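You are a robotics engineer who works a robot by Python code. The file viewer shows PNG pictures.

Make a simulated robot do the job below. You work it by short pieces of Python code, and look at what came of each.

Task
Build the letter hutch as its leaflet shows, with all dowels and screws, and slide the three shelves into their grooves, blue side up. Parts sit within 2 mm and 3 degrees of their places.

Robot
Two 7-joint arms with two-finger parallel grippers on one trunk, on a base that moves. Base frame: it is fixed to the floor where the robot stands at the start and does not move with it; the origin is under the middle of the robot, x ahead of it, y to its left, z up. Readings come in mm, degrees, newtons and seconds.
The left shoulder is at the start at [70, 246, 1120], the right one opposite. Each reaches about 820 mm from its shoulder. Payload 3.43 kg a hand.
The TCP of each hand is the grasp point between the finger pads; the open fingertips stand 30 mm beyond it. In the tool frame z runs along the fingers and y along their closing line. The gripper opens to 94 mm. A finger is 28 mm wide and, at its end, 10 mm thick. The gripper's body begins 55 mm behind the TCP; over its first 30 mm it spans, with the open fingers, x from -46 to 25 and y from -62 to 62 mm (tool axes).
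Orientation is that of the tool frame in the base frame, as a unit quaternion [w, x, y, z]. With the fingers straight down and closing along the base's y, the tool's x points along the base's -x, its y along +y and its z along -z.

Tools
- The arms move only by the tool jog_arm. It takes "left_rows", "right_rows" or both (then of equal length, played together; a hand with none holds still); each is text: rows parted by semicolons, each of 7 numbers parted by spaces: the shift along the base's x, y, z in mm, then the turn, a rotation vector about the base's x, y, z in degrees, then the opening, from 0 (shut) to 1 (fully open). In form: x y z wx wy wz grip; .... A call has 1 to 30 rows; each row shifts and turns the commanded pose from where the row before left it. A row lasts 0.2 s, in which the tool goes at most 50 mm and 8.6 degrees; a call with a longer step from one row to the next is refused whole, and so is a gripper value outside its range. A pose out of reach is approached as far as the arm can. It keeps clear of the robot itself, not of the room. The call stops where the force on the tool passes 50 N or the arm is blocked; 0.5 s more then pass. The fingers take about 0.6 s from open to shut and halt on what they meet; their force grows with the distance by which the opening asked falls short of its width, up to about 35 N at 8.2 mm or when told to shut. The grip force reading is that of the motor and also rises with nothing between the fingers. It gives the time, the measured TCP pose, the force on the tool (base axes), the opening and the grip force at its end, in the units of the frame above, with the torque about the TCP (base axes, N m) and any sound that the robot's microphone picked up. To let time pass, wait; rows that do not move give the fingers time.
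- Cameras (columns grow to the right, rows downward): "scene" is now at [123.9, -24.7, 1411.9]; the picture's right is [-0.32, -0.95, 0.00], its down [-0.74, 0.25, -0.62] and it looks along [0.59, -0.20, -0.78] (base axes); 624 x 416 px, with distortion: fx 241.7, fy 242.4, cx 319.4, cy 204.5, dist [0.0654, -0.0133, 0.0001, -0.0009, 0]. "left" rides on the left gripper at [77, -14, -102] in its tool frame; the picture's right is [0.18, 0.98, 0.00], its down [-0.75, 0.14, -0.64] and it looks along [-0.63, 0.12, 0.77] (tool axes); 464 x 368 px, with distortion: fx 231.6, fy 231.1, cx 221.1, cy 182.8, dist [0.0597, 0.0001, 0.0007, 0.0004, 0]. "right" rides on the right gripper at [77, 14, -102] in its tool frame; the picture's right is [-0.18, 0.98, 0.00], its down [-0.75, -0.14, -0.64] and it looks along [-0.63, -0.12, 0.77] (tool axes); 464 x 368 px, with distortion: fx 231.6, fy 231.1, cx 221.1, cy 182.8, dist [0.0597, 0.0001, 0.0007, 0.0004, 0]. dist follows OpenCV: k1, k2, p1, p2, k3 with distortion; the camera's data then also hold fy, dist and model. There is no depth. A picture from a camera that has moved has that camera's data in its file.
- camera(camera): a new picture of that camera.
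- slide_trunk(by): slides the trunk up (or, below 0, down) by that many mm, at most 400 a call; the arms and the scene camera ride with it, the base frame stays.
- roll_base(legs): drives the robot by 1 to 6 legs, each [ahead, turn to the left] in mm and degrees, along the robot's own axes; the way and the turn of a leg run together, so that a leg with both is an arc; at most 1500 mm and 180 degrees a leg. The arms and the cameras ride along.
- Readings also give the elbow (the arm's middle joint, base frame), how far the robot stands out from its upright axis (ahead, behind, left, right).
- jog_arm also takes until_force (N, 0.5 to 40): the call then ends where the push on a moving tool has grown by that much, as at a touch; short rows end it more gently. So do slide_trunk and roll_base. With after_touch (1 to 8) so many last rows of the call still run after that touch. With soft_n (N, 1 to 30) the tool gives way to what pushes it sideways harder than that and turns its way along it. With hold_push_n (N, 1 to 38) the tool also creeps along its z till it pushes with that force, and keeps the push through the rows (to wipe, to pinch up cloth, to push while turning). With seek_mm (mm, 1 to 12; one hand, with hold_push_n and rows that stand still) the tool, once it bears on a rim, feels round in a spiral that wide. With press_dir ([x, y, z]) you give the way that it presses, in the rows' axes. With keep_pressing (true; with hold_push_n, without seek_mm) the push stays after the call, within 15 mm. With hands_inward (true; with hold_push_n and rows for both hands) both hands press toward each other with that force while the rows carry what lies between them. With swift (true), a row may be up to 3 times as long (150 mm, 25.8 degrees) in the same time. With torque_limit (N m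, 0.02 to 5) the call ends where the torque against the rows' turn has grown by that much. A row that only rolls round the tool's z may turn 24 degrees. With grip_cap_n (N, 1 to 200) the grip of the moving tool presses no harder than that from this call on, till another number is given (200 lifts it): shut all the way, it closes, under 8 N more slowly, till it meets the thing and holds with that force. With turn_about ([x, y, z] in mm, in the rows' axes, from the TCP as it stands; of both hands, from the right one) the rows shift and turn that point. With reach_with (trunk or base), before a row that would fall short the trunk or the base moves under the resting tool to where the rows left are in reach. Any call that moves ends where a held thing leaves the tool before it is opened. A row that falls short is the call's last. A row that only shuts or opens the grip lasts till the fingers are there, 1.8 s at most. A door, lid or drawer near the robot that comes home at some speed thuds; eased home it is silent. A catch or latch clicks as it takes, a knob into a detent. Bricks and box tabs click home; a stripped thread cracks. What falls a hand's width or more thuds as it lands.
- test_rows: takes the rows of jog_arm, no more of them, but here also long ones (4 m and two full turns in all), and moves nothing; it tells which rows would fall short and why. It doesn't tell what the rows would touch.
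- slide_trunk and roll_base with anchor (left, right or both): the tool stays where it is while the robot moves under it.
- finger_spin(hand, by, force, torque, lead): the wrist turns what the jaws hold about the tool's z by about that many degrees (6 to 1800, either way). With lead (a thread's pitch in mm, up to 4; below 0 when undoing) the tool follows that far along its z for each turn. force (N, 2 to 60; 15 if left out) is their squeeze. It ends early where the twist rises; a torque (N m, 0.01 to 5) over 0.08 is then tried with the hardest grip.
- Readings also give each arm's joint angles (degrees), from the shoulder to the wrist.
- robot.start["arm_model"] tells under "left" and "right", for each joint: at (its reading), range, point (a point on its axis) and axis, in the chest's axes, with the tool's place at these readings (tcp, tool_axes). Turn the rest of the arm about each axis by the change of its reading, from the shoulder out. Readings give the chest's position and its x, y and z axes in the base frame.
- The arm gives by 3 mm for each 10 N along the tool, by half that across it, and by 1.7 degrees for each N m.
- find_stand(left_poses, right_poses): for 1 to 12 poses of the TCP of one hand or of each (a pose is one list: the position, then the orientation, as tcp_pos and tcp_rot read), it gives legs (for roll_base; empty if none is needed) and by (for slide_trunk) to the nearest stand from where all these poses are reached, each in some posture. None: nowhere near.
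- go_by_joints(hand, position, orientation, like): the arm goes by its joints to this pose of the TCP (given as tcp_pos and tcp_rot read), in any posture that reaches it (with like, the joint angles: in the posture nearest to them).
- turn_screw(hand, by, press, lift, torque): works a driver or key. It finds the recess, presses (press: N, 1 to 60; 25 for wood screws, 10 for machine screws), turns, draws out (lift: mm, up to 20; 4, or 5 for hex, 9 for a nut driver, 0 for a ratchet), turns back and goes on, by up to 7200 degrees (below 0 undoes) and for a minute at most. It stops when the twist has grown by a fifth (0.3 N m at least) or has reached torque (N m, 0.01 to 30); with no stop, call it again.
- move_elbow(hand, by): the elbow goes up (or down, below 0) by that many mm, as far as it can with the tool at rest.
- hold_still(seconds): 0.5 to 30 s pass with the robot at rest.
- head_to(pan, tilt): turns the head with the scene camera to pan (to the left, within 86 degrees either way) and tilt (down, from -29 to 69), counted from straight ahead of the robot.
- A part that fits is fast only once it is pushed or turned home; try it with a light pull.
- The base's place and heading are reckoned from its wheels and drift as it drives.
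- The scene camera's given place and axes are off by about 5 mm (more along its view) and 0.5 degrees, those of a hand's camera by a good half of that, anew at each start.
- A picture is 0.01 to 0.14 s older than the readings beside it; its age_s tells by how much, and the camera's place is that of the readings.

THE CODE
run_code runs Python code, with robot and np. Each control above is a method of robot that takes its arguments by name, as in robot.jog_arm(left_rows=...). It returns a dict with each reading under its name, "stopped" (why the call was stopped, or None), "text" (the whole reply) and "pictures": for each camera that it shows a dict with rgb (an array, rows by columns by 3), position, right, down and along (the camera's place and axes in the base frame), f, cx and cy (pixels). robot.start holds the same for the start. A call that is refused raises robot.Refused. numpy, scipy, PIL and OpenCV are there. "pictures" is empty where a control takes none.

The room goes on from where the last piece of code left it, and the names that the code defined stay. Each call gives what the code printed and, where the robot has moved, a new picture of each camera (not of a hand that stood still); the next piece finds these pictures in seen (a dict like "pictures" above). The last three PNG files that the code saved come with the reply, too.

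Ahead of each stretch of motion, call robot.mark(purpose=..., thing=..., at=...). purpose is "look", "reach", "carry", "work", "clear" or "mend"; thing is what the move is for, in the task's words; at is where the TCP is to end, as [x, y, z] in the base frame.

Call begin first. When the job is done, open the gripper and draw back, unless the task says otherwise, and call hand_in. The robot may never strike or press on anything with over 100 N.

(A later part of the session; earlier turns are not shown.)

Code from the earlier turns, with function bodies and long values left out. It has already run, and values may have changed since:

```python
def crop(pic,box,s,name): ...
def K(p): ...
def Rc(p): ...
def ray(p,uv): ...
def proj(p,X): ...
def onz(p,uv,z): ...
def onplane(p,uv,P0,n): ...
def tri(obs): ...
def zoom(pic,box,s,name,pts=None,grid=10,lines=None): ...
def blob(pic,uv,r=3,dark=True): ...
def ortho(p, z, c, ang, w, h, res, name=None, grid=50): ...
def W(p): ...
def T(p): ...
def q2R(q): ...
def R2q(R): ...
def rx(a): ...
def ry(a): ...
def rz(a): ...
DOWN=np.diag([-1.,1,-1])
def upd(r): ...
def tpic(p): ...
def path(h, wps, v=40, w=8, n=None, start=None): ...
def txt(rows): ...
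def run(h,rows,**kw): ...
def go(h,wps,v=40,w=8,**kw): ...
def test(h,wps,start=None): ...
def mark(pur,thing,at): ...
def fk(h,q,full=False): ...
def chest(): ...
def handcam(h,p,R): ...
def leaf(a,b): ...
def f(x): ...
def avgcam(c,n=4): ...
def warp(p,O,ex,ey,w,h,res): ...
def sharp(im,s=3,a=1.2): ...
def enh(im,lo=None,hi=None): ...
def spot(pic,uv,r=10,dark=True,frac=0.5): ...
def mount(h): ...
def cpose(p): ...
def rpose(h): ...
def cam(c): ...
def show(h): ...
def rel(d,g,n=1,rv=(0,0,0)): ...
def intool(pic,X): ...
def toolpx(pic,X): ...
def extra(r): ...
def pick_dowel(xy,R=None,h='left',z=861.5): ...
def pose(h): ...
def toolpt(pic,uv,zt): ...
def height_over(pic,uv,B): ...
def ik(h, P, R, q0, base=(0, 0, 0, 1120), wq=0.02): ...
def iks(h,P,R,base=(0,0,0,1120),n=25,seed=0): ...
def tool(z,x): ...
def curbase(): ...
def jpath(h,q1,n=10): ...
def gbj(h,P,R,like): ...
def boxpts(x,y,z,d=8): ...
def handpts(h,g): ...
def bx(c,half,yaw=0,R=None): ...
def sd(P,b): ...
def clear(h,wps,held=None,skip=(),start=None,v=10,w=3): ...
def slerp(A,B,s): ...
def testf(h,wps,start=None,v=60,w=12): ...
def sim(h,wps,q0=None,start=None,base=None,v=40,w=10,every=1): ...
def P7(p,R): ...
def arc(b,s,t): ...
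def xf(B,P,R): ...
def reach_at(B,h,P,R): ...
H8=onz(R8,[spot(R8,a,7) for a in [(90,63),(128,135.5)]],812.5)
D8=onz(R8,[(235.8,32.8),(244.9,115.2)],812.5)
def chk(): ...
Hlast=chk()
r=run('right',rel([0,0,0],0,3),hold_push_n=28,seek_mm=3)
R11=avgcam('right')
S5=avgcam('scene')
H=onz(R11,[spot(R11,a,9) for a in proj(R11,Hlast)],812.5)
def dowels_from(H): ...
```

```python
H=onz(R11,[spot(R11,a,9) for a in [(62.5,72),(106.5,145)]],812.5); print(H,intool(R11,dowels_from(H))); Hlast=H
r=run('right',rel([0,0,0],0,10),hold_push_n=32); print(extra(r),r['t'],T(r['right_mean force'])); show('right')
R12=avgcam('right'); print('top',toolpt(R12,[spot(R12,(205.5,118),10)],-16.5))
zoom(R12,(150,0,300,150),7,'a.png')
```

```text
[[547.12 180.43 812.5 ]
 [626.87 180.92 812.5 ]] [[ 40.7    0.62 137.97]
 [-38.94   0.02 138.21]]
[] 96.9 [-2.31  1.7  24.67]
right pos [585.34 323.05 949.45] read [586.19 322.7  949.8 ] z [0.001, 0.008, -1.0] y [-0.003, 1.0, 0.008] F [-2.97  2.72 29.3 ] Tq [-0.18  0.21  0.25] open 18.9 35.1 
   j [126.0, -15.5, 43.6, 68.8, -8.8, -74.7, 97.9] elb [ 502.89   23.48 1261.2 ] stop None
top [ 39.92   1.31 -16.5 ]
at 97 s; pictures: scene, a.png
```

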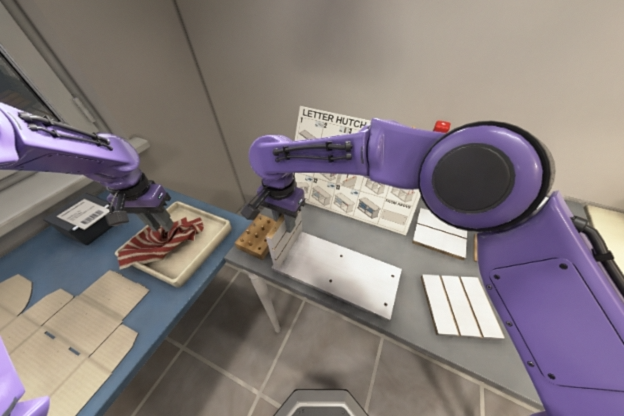

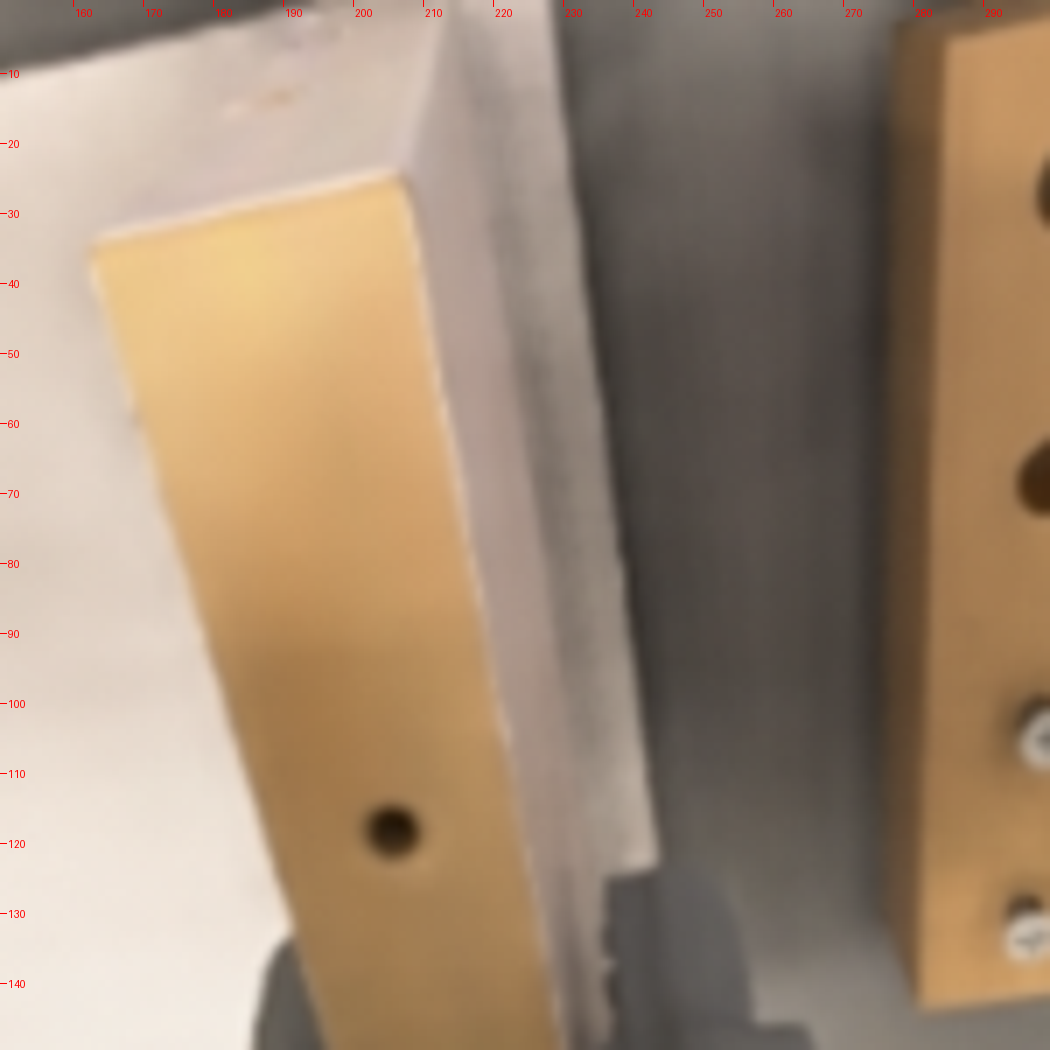

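```python
r=run('right',rel([0,0,0],0,12),hold_push_n=38); print(extra(r),r['t'],T(r['right_mean force'])); show('right')
R12=avgcam('right'); print('top',toolpt(R12,[spot(R12,(205.5,118),10)],-16.5))
H=onz(R12,[spot(R12,a,9) for a in proj(R12,Hlast)],812.5); print(H,np.linalg.norm(H[0]-H[1]),intool(R12,dowels_from(H)))
S5=avgcam('scene'); zoom(S5,(250,200,330,290),11,'b.png')
```

```text
[] 99.5 [-2.56  1.78 34.48]
right pos [584.99 324.32 947.87] read [585.53 324.7  948.4 ] z [0.002, 0.007, -1.0] y [-0.002, 1.0, 0.007] F [-2.76  2.16 36.3 ] Tq [-0.14  0.13  0.28] open 18.9 35.4 
   j [125.7, -15.7, 43.4, 68.3, -8.7, -74.9, 97.9] elb [ 502.94   25.85 1260.3 ] stop None
top [ 39.9    1.27 -16.5 ]
[[544.75 180.53 812.5 ]
 [624.68 180.9  812.5 ]] 79.93655650050064 [[ 40.82   0.21 134.78]
 [-38.82  -0.08 134.92]]
at 100 s; pictures: scene, b.png
```

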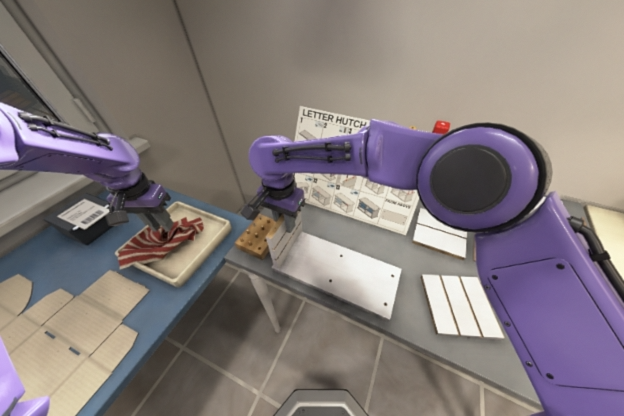

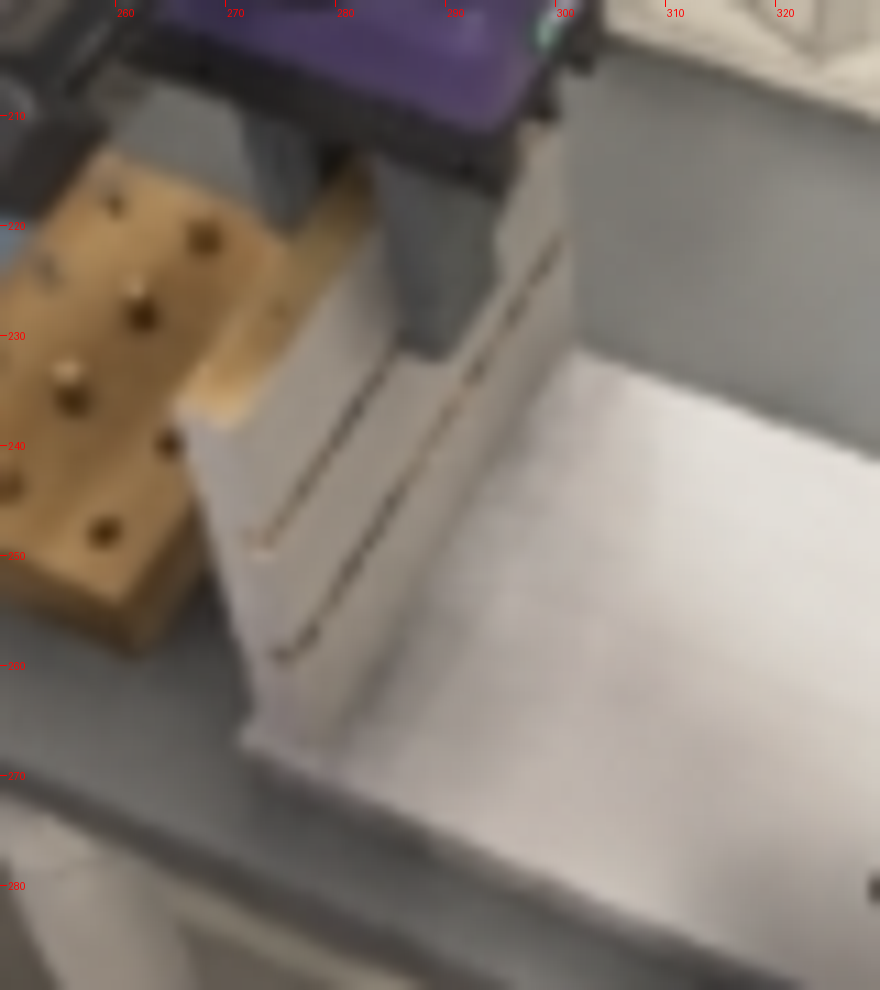

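```python
mark('look','left side panel',[480,465,885])
Rv=rz(-28)@DOWN
wp=[([475,540,925],slerp(pose('left')[1],Rv,.6),.22),([480,465,885],Rv,.22)]
print(testf('left',wp)); clear('left',wp)
print(proj(handcam('left',[480,465,885],Rv),[[515,330,815],[655,330,815],[515,330,965]]))
go('left',wp); show('left')
L13=avgcam('left'); zoom(L13,(90,80,230,220),8,'a.png')
```

```text
every row is in reach
   clear ('hand', 'block') (np.float64(35.2), [480.0, 465.0, 885.0])
[[ 99.76 188.9 ]
 [164.26 263.03]
 [-44.89 412.64]]
left pos [478.64 465.81 886.23] read [478.46 465.48 886.9 ] z [0.003, 0.006, -1.0] y [0.47, 0.883, 0.007] F [ 0.45 -0.04 -1.2 ] Tq [-0.    0.01  0.  ] open 20.3 0.0 
   j [145.3, 9.2, 2.1, 112.5, -6.3, -39.0, -32.0] elb [ 281.25  406.38 1335.6 ] stop None
at 102 s; pictures: scene, left, a.png
```

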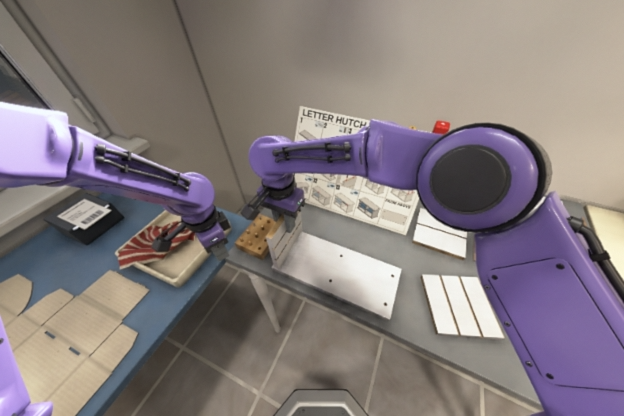

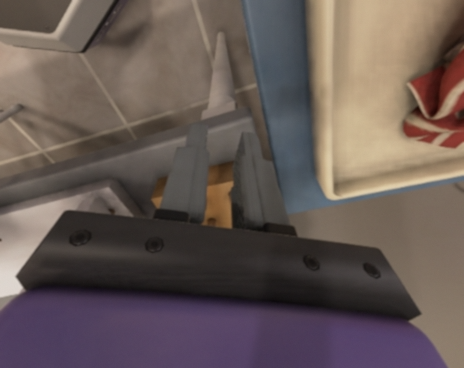

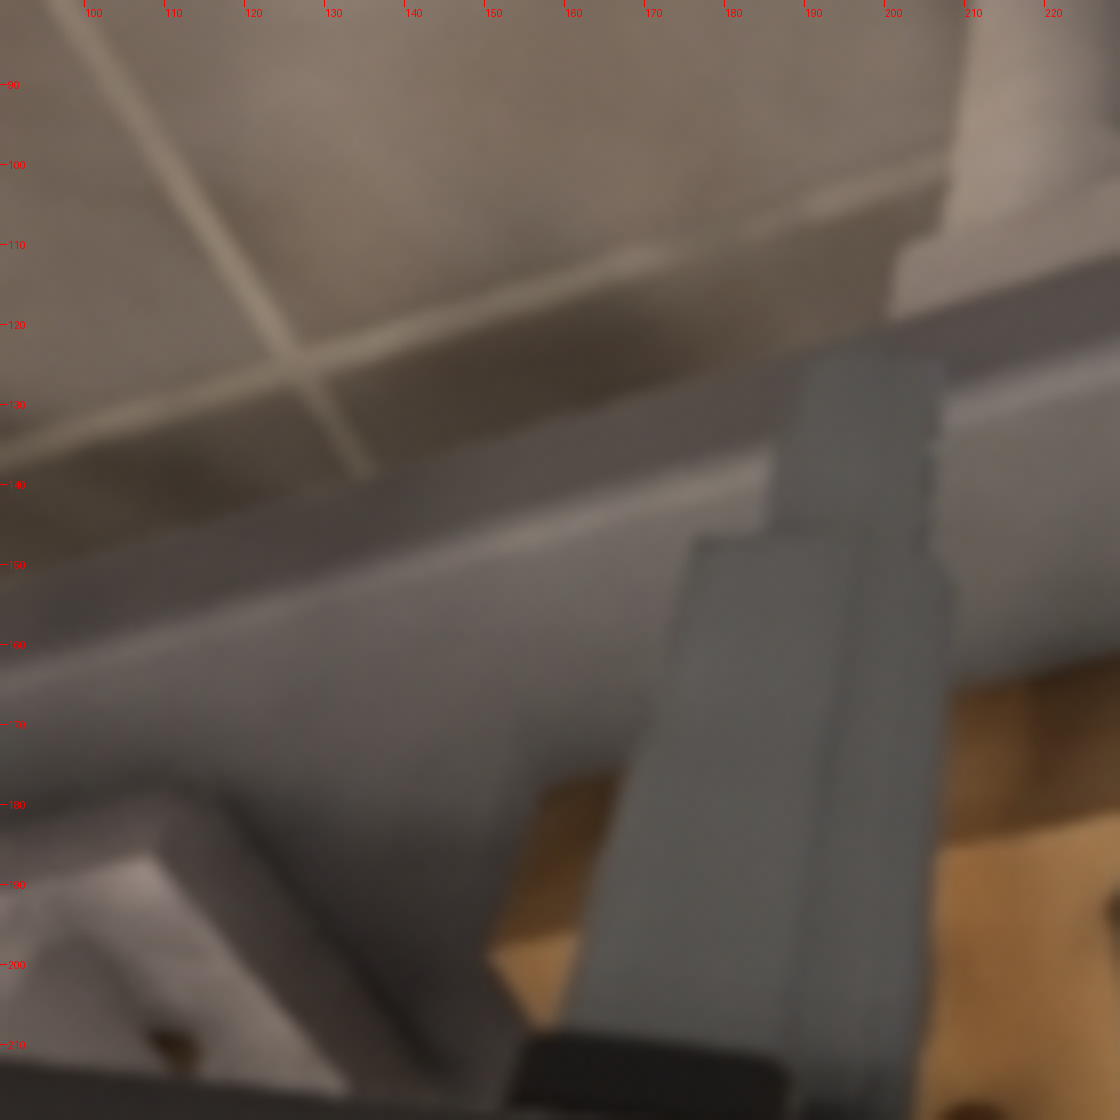

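```python
C0=onz(L13,(108.5,186.5),815); print(C0)
print(height_over(L13,(98,196),C0+[1,-10.5,0]))
zoom(enh(L13['rgb'],20,150),(50,165,150,225),13,'a.png',pts=proj(L13,[C0+[1,-10.5,z] for z in (0,5,10,15)]+[C0+[1,-24.5,z] for z in (0,5,10,15)]))
for pp,yaw,tilt in [([500,440,885],-40,25),([505,435,880],-35,30),([480,400,870],-30,25)]:
    Rv=rz(yaw)@ry(-tilt)@DOWN; q=handcam('left',pp,Rv)
    print(pp,yaw,tilt,q['position'],proj(q,[[515,333,815],[545,326,815],[625,326,815],[655,333,815],[515,333,860]]).round(0).tolist())
```

```text
[513.69 341.39 815.  ]
[516.02 331.84 822.92]
[500, 440, 885] -40 25 [404.26 501.54 944.9 ] [[138.0, 135.0], [155.0, 152.0], [199.0, 183.0], [215.0, 190.0], [126.0, 177.0]]
[505, 435, 880] -35 30 [400.34 490.7  929.83] [[128.0, 120.0], [146.0, 139.0], [190.0, 170.0], [206.0, 179.0], [115.0, 166.0]]
[480, 400, 870] -30 25 [375.03 443.98 929.9 ] [[168.0, 144.0], [179.0, 162.0], [210.0, 193.0], [223.0, 201.0], [159.0, 190.0]]
at 102 s; pictures: a.png
```

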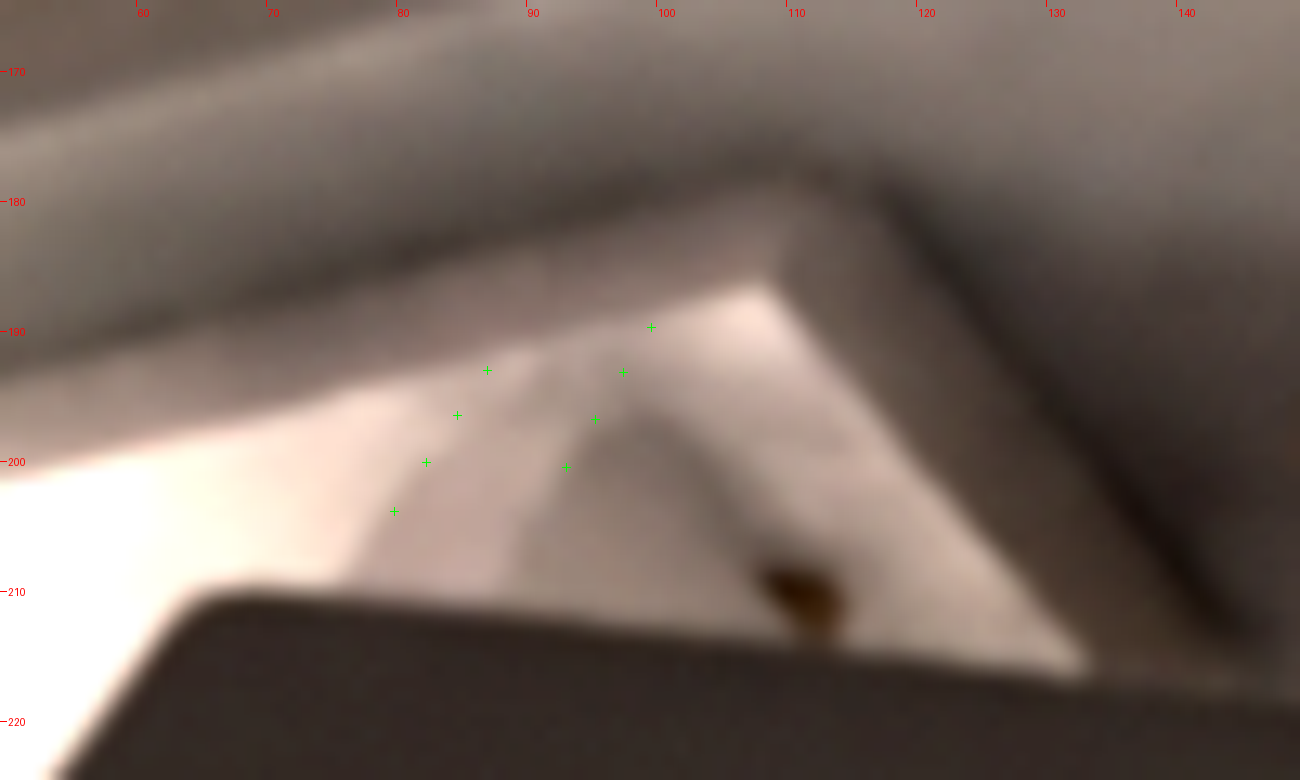

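```python
Rv=rz(-22)@ry(-32)@DOWN; pp=[500,455,880]; q=handcam('left',pp,Rv)
print(q['position'],proj(q,[[515,333,815],[545,326,815],[625,326,815],[655,333,815],[515,333,860]]).round(0).tolist())
print(testf('left',[(pp,Rv,.22)])); clear('left',[(pp,Rv,.22)])
go('left',[(pp,Rv,.22)])
L14=avgcam('left'); zoom(enh(L14['rgb'],10,170),(40,90,200,210),8,'a.png')
mark('work','left side panel',[585,324,937])
rows=rel([0,0,0],0,1,rv=(-.3,0,0))+rel([0,0,0],0,1,rv=(-.3,0,0))+rel([0,0,0],0,4)
r=run('right',rows,hold_push_n=36,turn_about=[0,0,-122]); print(extra(r),r['t'],T(r['right_mean force'])); show('right')
L15=avgcam('left'); zoom(enh(L15['rgb'],10,170),(40,90,200,210),8,'b.png')
```

```text
[383.94 486.36 925.7 ] [[87.0, 104.0], [105.0, 125.0], [149.0, 161.0], [165.0, 170.0], [71.0, 154.0]]
every row is in reach
   clear ('hand', 'block') (np.float64(15.0), [500.0, 455.0, 880.0])
[] 105.5 [-1.93 -0.05 34.05]
right pos [585.23 324.7  947.66] read [585.55 324.92 948.1 ] z [0.004, 0.006, -1.0] y [-0.001, 1.0, 0.006] F [-2.19  0.12 33.8 ] Tq [-0.06  0.14  0.33] open 18.9 34.7 
   j [125.6, -15.9, 43.4, 68.1, -8.6, -75.0, 98.0] elb [ 501.96   25.91 1259.3 ] stop None
at 105 s; pictures: scene, left, a.png, b.png
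```

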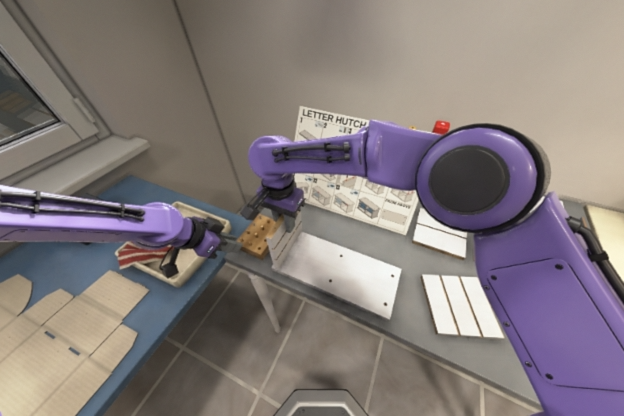

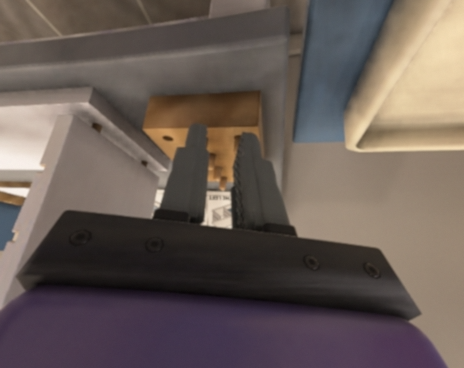

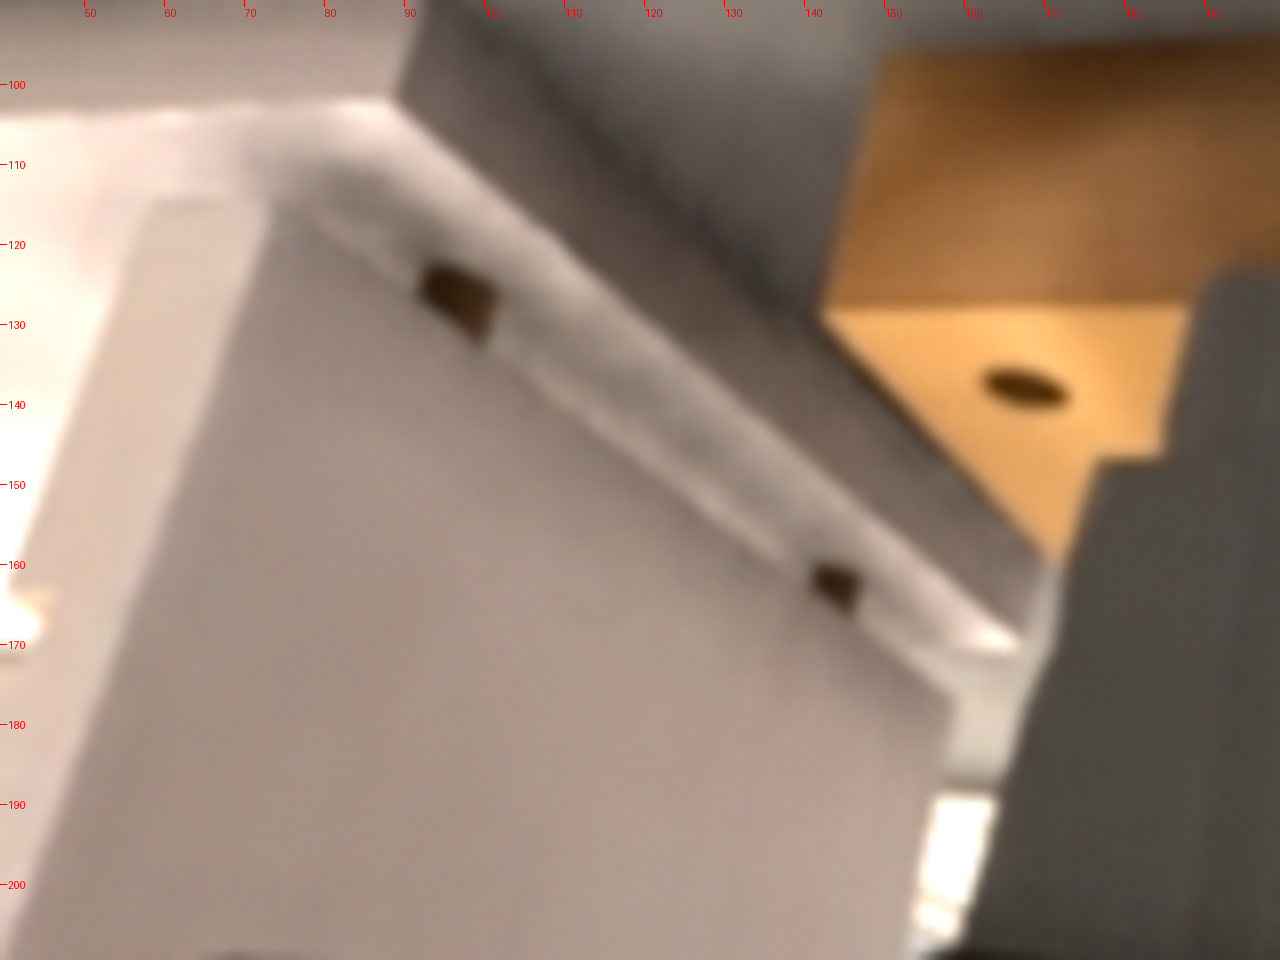

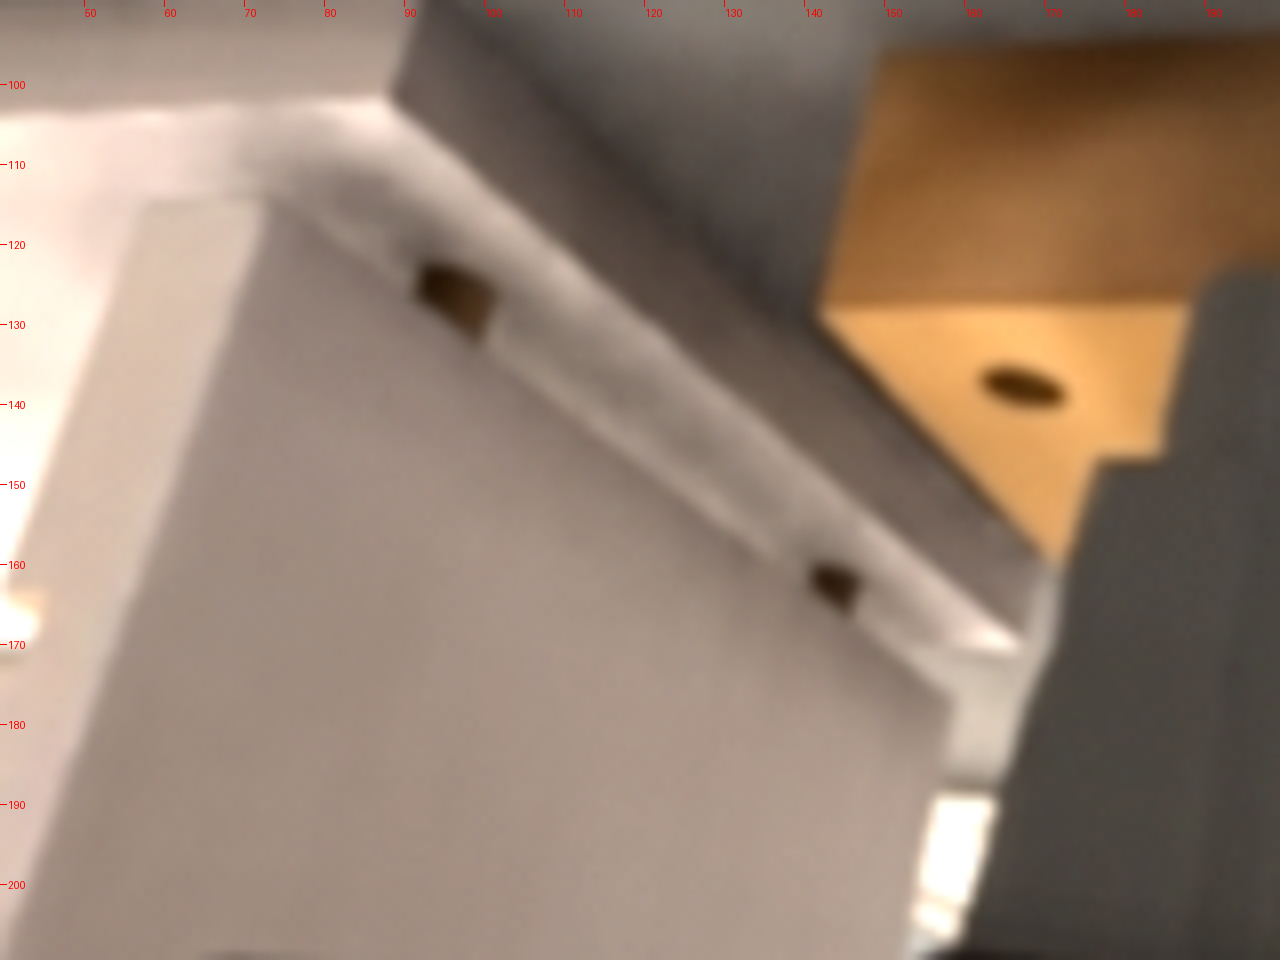

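```python
C0=onz(L15,(88,101.8),814.5); C1=onz(L15,(167.5,170.3),814.5); print(C0,C1,np.linalg.norm(C1-C0))
print('dowel bases',onz(L15,[(97,124.7),(144.3,161.6)],814.5))
for gap in (9,11,13):
    print(gap,(onz(L15,[(72.8,114.3),(57,114.5),(158.5,176.8)],814.5+gap)-C0).round(1).tolist())
print('table corner',height_over(L15,(92,89.5),C0))
print('groove',height_over(L15,(45.5,163.3),C0+[1,-18,0]),height_over(L15,(43,171),C0+[1,-18,0]))
```

```text
[514.73 340.04 814.5 ] [656.11 340.62 814.5 ] 141.3812344722257
dowel bases [[545.4  322.27 814.5 ]
 [627.59 322.31 814.5 ]]
9 [[2.7, -13.6, 9.0], [2.2, -28.0, 9.0], [143.1, -11.9, 9.0]]
11 [[0.1, -10.4, 11.0], [-0.4, -24.5, 11.0], [137.7, -8.8, 11.0]]
13 [[-2.4, -7.2, 13.0], [-2.9, -21.0, 13.0], [132.4, -5.6, 13.0]]
table corner [514.78 340.08 802.7 ]
groove [514.67 321.23 867.49] [514.84 321.36 873.49]
at 105 s; pictures: none, as the robot has not moved
```

```python
def gapimg(name):
    q=avgcam('left',3); zoom(enh(q['rgb'],10,170),(40,90,200,210),6,name); return q
rows=rel([0,0,0],0,3,rv=(0,-1.2,0.3))+rel([0,0,0],0,2)
r=run('right',rows,hold_push_n=38,turn_about=[0,0,0]); print(extra(r),r['t'],T(r['right_mean force'])); show('right'); gapimg('a.png')
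rows=rel([0,0,0],0,4,rv=(0,2.4,0))+rel([0,0,0],0,2)
r=run('right',rows,hold_push_n=38); print(extra(r),r['t'],T(r['right_mean force'])); show('right'); gapimg('b.png')
```

```text
[] 106.7 [-2.72 -2.26 35.3 ]
right pos [585.4  324.62 947.  ] read [586.2  325.17 948.  ] z [0.015, -0.001, -1.0] y [-0.001, 1.0, -0.001] F [-2.51 -1.28 35.9 ] Tq [-0.01  0.31  0.13] open 19.3 35.2 
   j [125.8, -16.5, 43.1, 68.0, -8.8, -75.0, 98.3] elb [ 501.2    28.72 1262.6 ] stop None
[] 108.2 [-1.76 -2.62 34.71]
right pos [586.34 324.07 947.1 ] read [586.71 325.26 947.6 ] z [0.001, -0.003, -1.0] y [0.0, 1.0, -0.003] F [-1.73 -3.02 34.7 ] Tq [-0.   -0.33  0.26] open 19.3 35.0 
   j [125.1, -16.3, 43.1, 67.2, -7.9, -75.9, 98.0] elb [ 503.03   27.28 1257.9 ] stop None
at 108 s; pictures: scene, a.png, b.png
```

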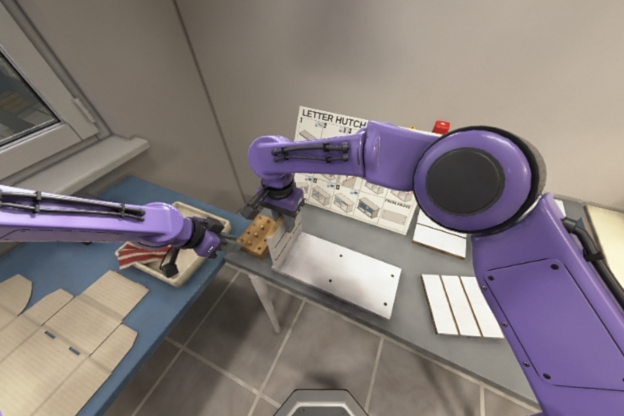

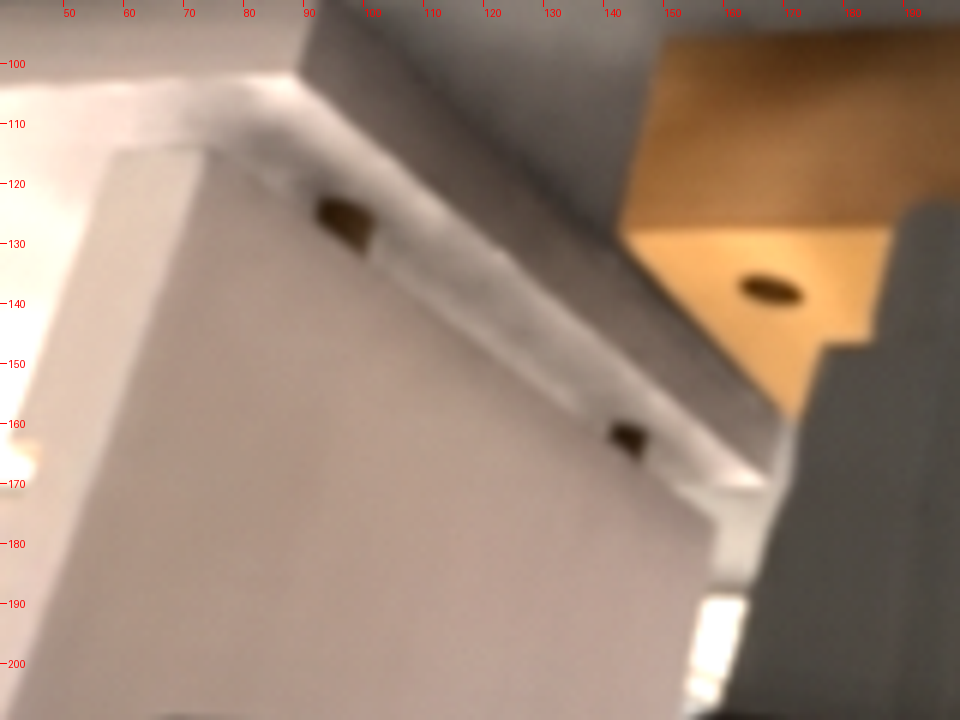

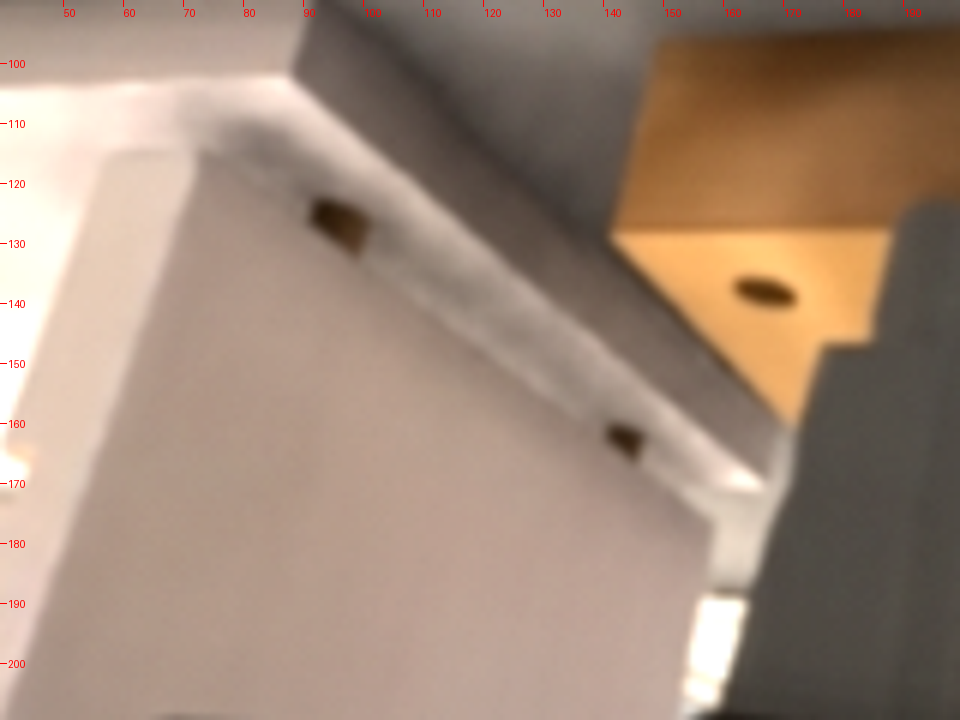

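```python
r=run('right',rel([0,-0.3,-3],0,3,rv=(0,-0.9,0))+rel([0,0,0],0,3)); print(T(r['right_mean force'])); show('right')
if T(r['right_mean force'])[2]<43:
    r=run('right',rel([0,0,-2],0,2)+rel([0,0,0],0,3)); print(T(r['right_mean force'])); show('right')
gapimg('a.png')
q=cam('right'); print('top',toolpt(q,[spot(q,(205.5,118),10)],-16.5))
```

```text
[-1.99 -0.87 40.96]
right pos [585.54 324.48 945.98] read [586.1 324.6 946.1] z [-0.0, 0.002, -1.0] y [-0.001, 1.0, 0.002] F [-1.83 -0.81 42.5 ] Tq [-0.07  0.15  0.07] open 19.0 34.8 
   j [123.4, -14.6, 45.8, 67.5, -12.1, -76.5, 100.2] elb [ 512.34   20.89 1255.8 ] stop None
[-3.04  0.33 43.12]
right pos [585.62 324.45 945.52] read [586.23 324.54 945.6 ] z [-0.0, 0.003, -1.0] y [-0.002, 1.0, 0.003] F [-3.31 -0.31 44.  ] Tq [-0.08  0.1   0.08] open 19.0 35.0 
   j [123.2, -14.6, 45.7, 67.3, -12.1, -76.5, 100.1] elb [ 512.81   23.86 1257.6 ] stop None
top [ 39.75   1.19 -16.5 ]
at 111 s; pictures: scene, a.png
```

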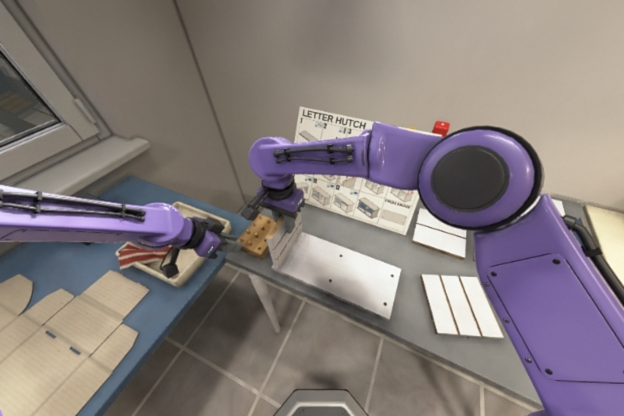

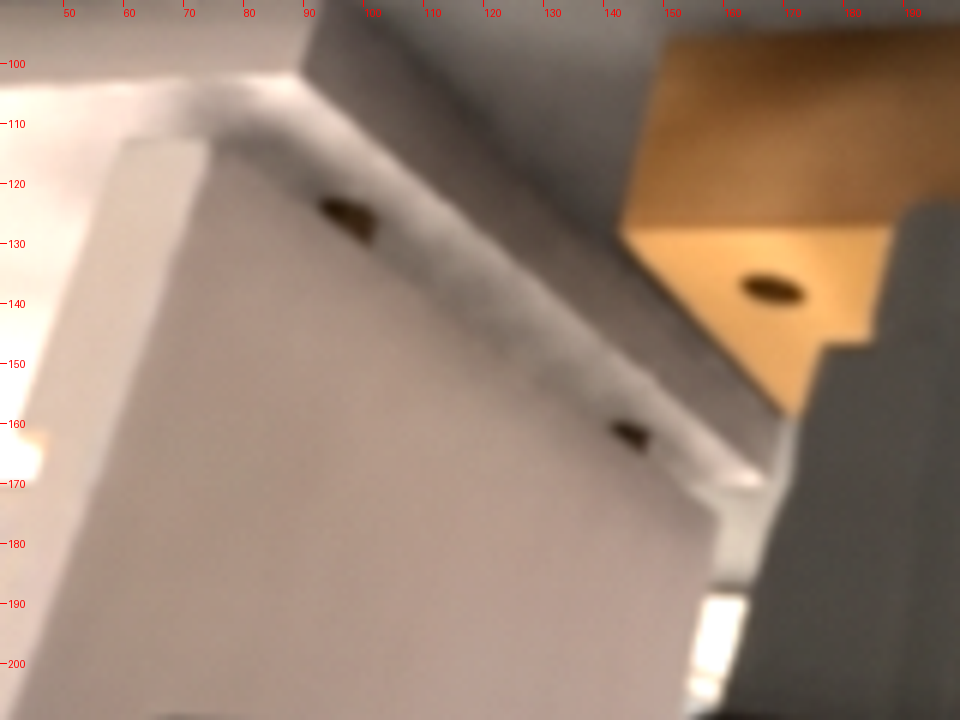

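```python
for i in range(8):
    r=run('right',rel([0.1,0,-2],0,2)+rel([0,0,0],0,2)); F=T(r['right_mean force']); print(F,pose('right')[0],T(r['right_wrist_torque']),extra(r))
    if F[2]>46.3 or r['stopped']: break
gapimg('a.png')
q=cam('right'); print('top',toolpt(q,[spot(q,(205.5,118),10)],-16.5))
```

```text
[-2.06 -0.23 46.13] [585.89 324.64 944.2 ] [-0.09  0.01  0.14] []
[-0.56  0.16 45.23] [585.42 324.6  942.27] [-0.09 -0.01  0.1 ] []
[-2.   -1.14 45.38] [585.05 324.48 940.45] [-0.1  -0.01  0.13] []
[-2.29 -0.81 44.53] [585.79 324.78 938.82] [-0.1  -0.06  0.16] []
[-2.19 -1.88 45.76] [586.29 324.32 935.86] [-0.14 -0.03  0.19] []
[-2.19 -2.09 45.91] [586.18 324.08 934.62] [-0.15 -0.1   0.18] []
[-0.98 -1.23 44.56] [585.89 323.24 932.  ] [-0.08  0.03  0.18] []
[-1.75 -1.6  45.48] [586.02 323.61 929.97] [-0.1  -0.02  0.15] []
top [ 39.23  -0.61 -16.5 ]
at 118 s; pictures: scene, right, a.png
```

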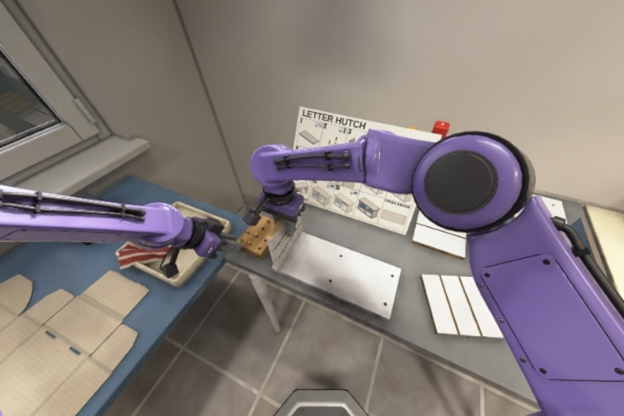

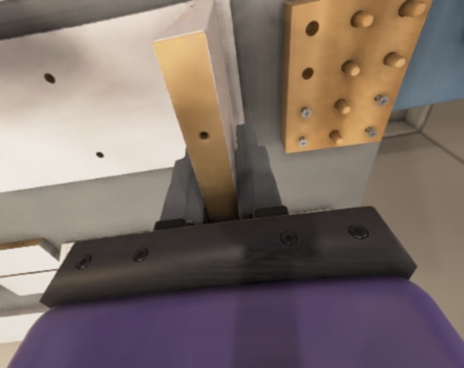

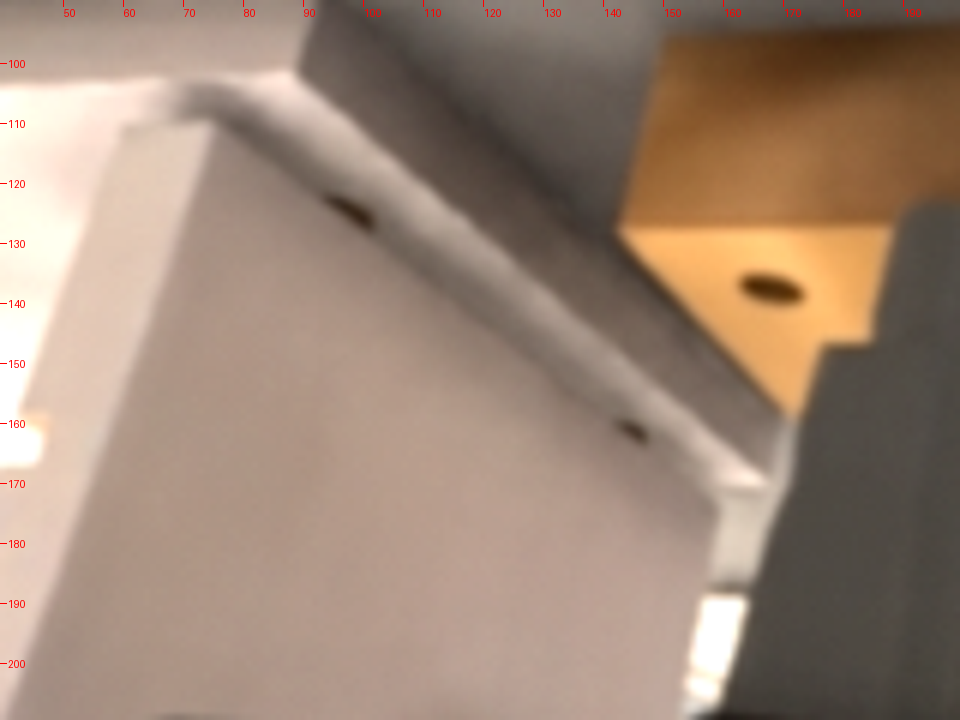

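```python
run('right',rel([0,0,16],0,2)+rel([0,0,0],0.3,2)); show('right')
r=run('right',rel([-9,0,-12],0.3,2)+rel([0,0,-24],0.3,8),until_force=6); show('right')
q=cam('right'); zoom(q,(100,0,300,230),4,'a.png')
```

```text
right pos [586.28 324.52 923.06] read [586.8 323.9 923.7] z [-0.007, -0.017, -1.0] y [-0.003, 1.0, -0.017] F [-0.15 -0.17  0.6 ] Tq [-0.    0.01  0.02] open 27.9 0.2 
   j [122.0, -15.6, 44.3, 67.9, -12.5, -74.6, 99.7] elb [ 513.57   28.01 1248.2 ] stop None
STOP stopped in row 7 (right hand): the force on the tool changed by as much as was asked; the commanded pose now lies on the row's line, as far along as the tool got
right pos [577.86 323.51 906.55] read [578.56 322.77 906.4 ] z [-0.006, -0.013, -1.0] y [-0.002, 1.0, -0.013] F [ 0.02  0.22 -0.1 ] Tq [0.04 0.01 0.02] open 27.9 0.1 
   j [119.1, -14.7, 46.5, 69.2, -18.2, -73.2, 102.6] elb [ 519.76   27.81 1238.5 ] stop stopped in row 7 (right hand): the force on the tool changed by as much as was asked; the commanded pose now lies on the row's line, as far along as the tool got
at 121 s; pictures: scene, right, left, a.png
```

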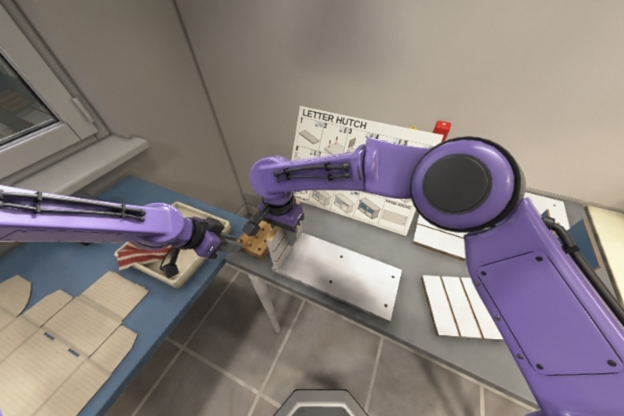

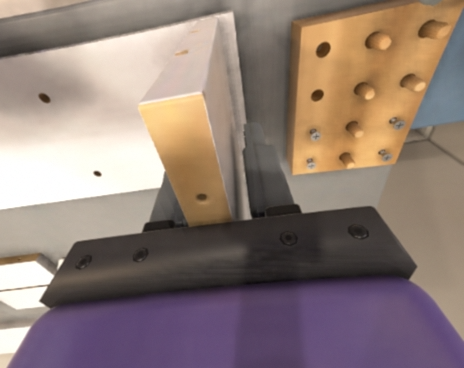

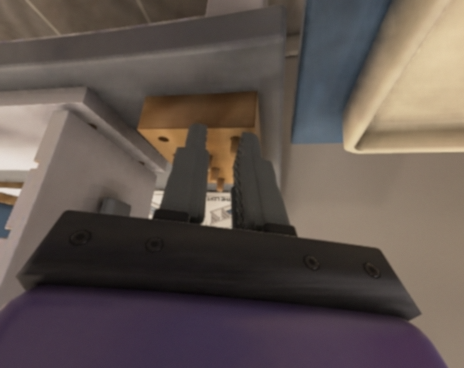

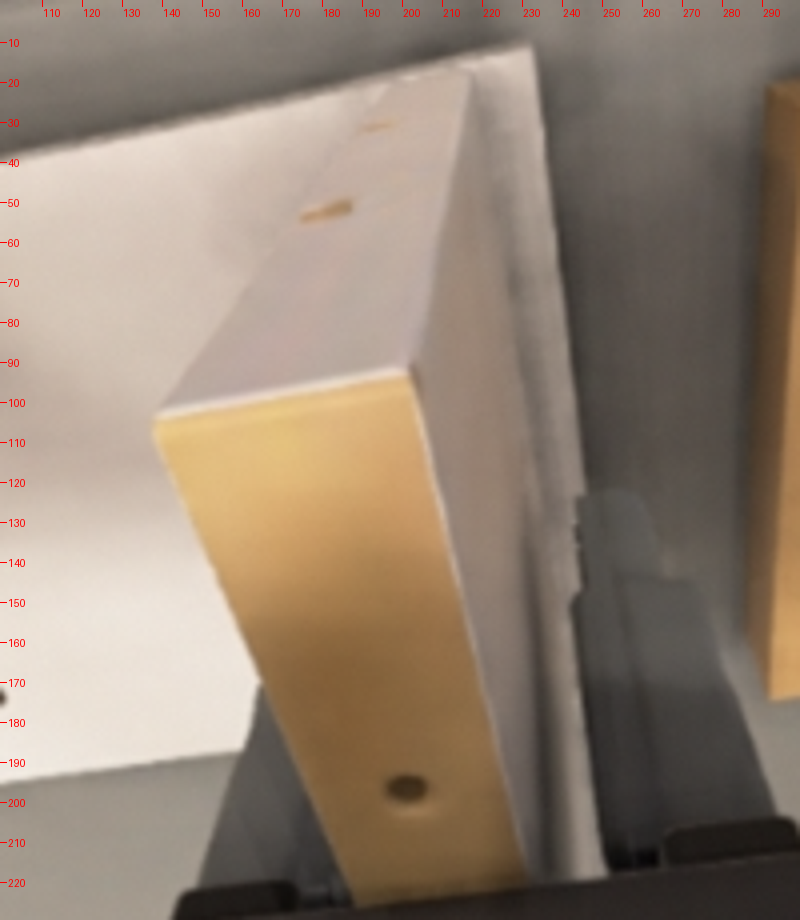

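```python
rows=rel([0,0,0],0.3,3,rv=(0.7,0,0))+rel([0,0,0],0.3,5)
r=run('right',rows,hold_push_n=38,turn_about=[0,0,55]); print(extra(r),r['t'],T(r['right_mean force'])); show('right'); gapimg('a.png')
rows=rel([0,0,0],0.3,3,rv=(0,-2.5,0))+rel([0,0,0],0.3,3)
r=run('right',rows,hold_push_n=38,turn_about=[0,0,55]); print(extra(r),r['t'],T(r['right_mean force'])); show('right'); gapimg('b.png')
```

```text
[] 123.1 [ 1.03  0.78 36.18]
right pos [577.35 325.63 906.53] read [577.1  324.89 906.9 ] z [-0.002, 0.009, -1.0] y [-0.002, 1.0, 0.009] F [ 0.75  0.29 38.3 ] Tq [-0.17  0.07  0.1 ] open 27.9 0.1 
   j [118.8, -14.6, 46.2, 69.1, -18.7, -71.6, 101.7] elb [ 521.82   27.74 1237.4 ] stop None
[] 124.7 [-1.96  0.83 38.29]
right pos [578.16 325.29 905.77] read [578.89 325.8  906.4 ] z [0.016, 0.012, -1.0] y [-0.001, 1.0, 0.012] F [-1.81  0.81 38.7 ] Tq [-0.17  0.91  0.06] open 27.9 0.0 
   j [119.4, -14.9, 45.8, 69.6, -19.3, -70.7, 102.0] elb [ 519.22   25.57 1239.2 ] stop None
at 125 s; pictures: scene, left, a.png, b.png
```

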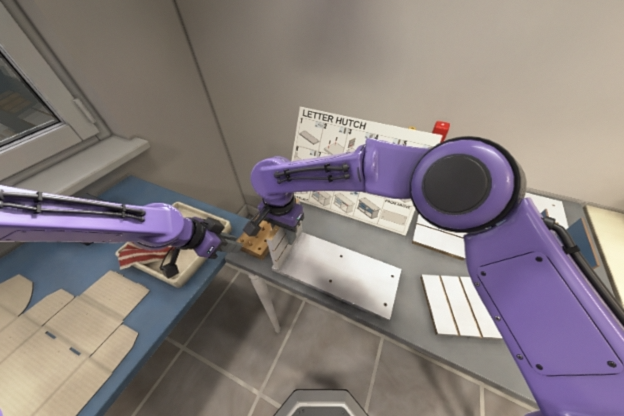

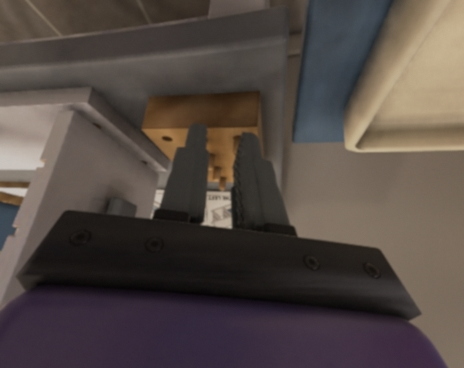

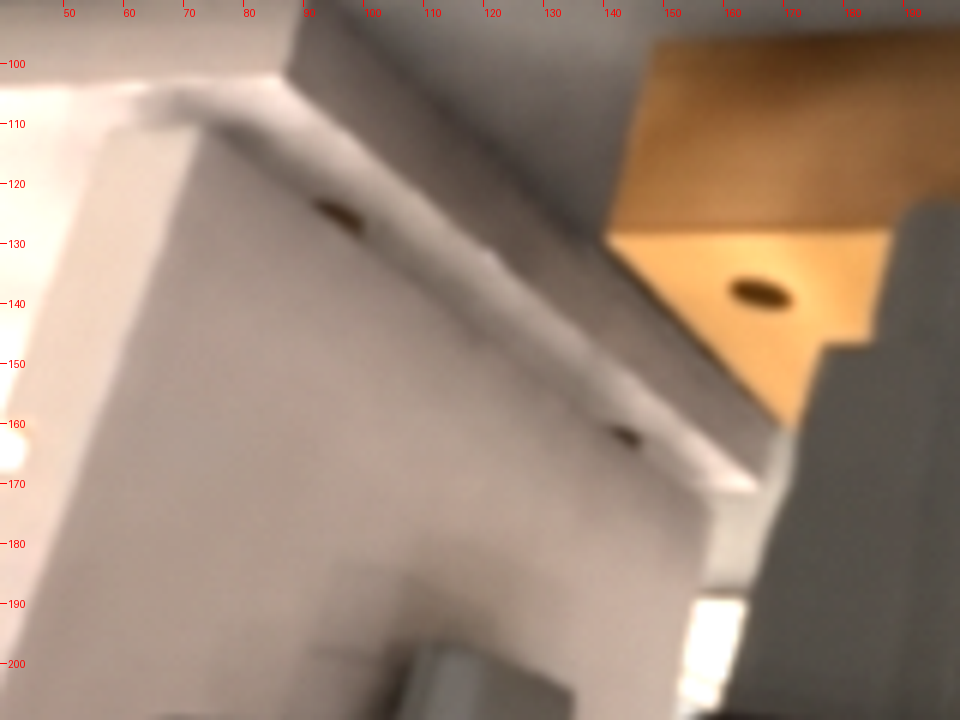

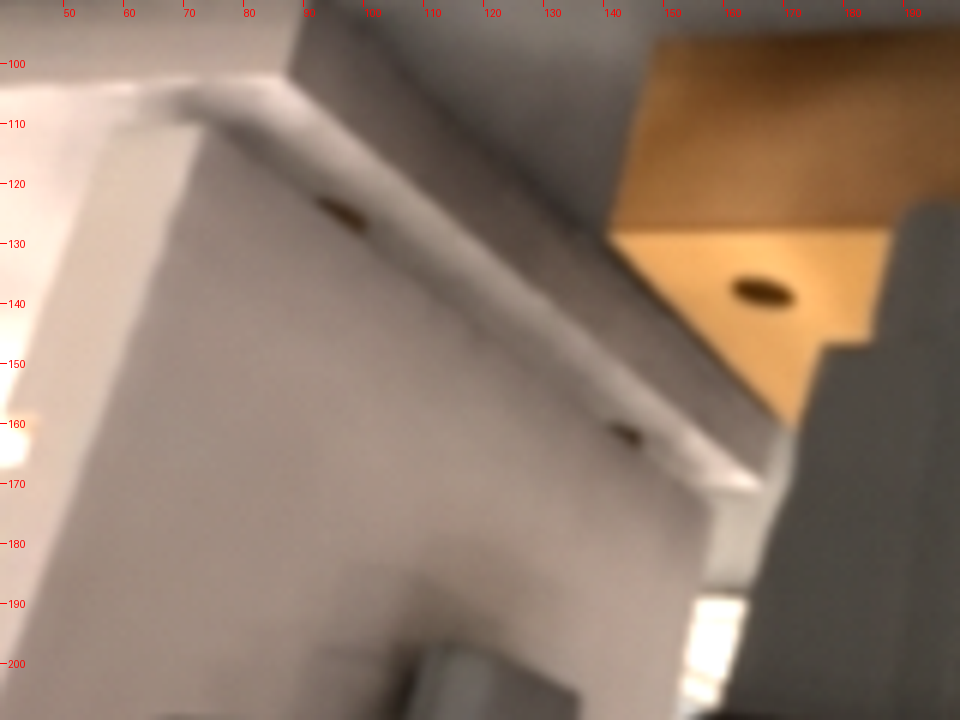

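```python
r=run('right',rel([0,0,-2],0.3,2,rv=(-0.3,2.5,0))+rel([0,0,0],0.3,2),turn_about=[0,0,55]); print(T(r['right_mean force']))
for i in range(8):
    F=T(r['right_mean force']); d=float(np.clip((48-F[2])*0.33,0,2.5))
    if d<0.25: break
    r=run('right',rel([0,0,-d],0.3,1)+rel([0,0,0],0.3,3)); F=T(r['right_mean force']); print(round(d,1),F,pose('right')[0],T(r['right_wrist_torque']),extra(r))
    if r['stopped']: break
gapimg('a.png')
```

```text
[-1.42  0.43 39.24]
2.5 [-0.28 -0.42 43.37] [576.47 324.92 906.34] [-0.18  0.27  0.09] []
1.5 [ 1.15  0.19 47.33] [576.42 324.91 906.29] [-0.22  0.25  0.08] []
at 127 s; pictures: scene, a.png
```

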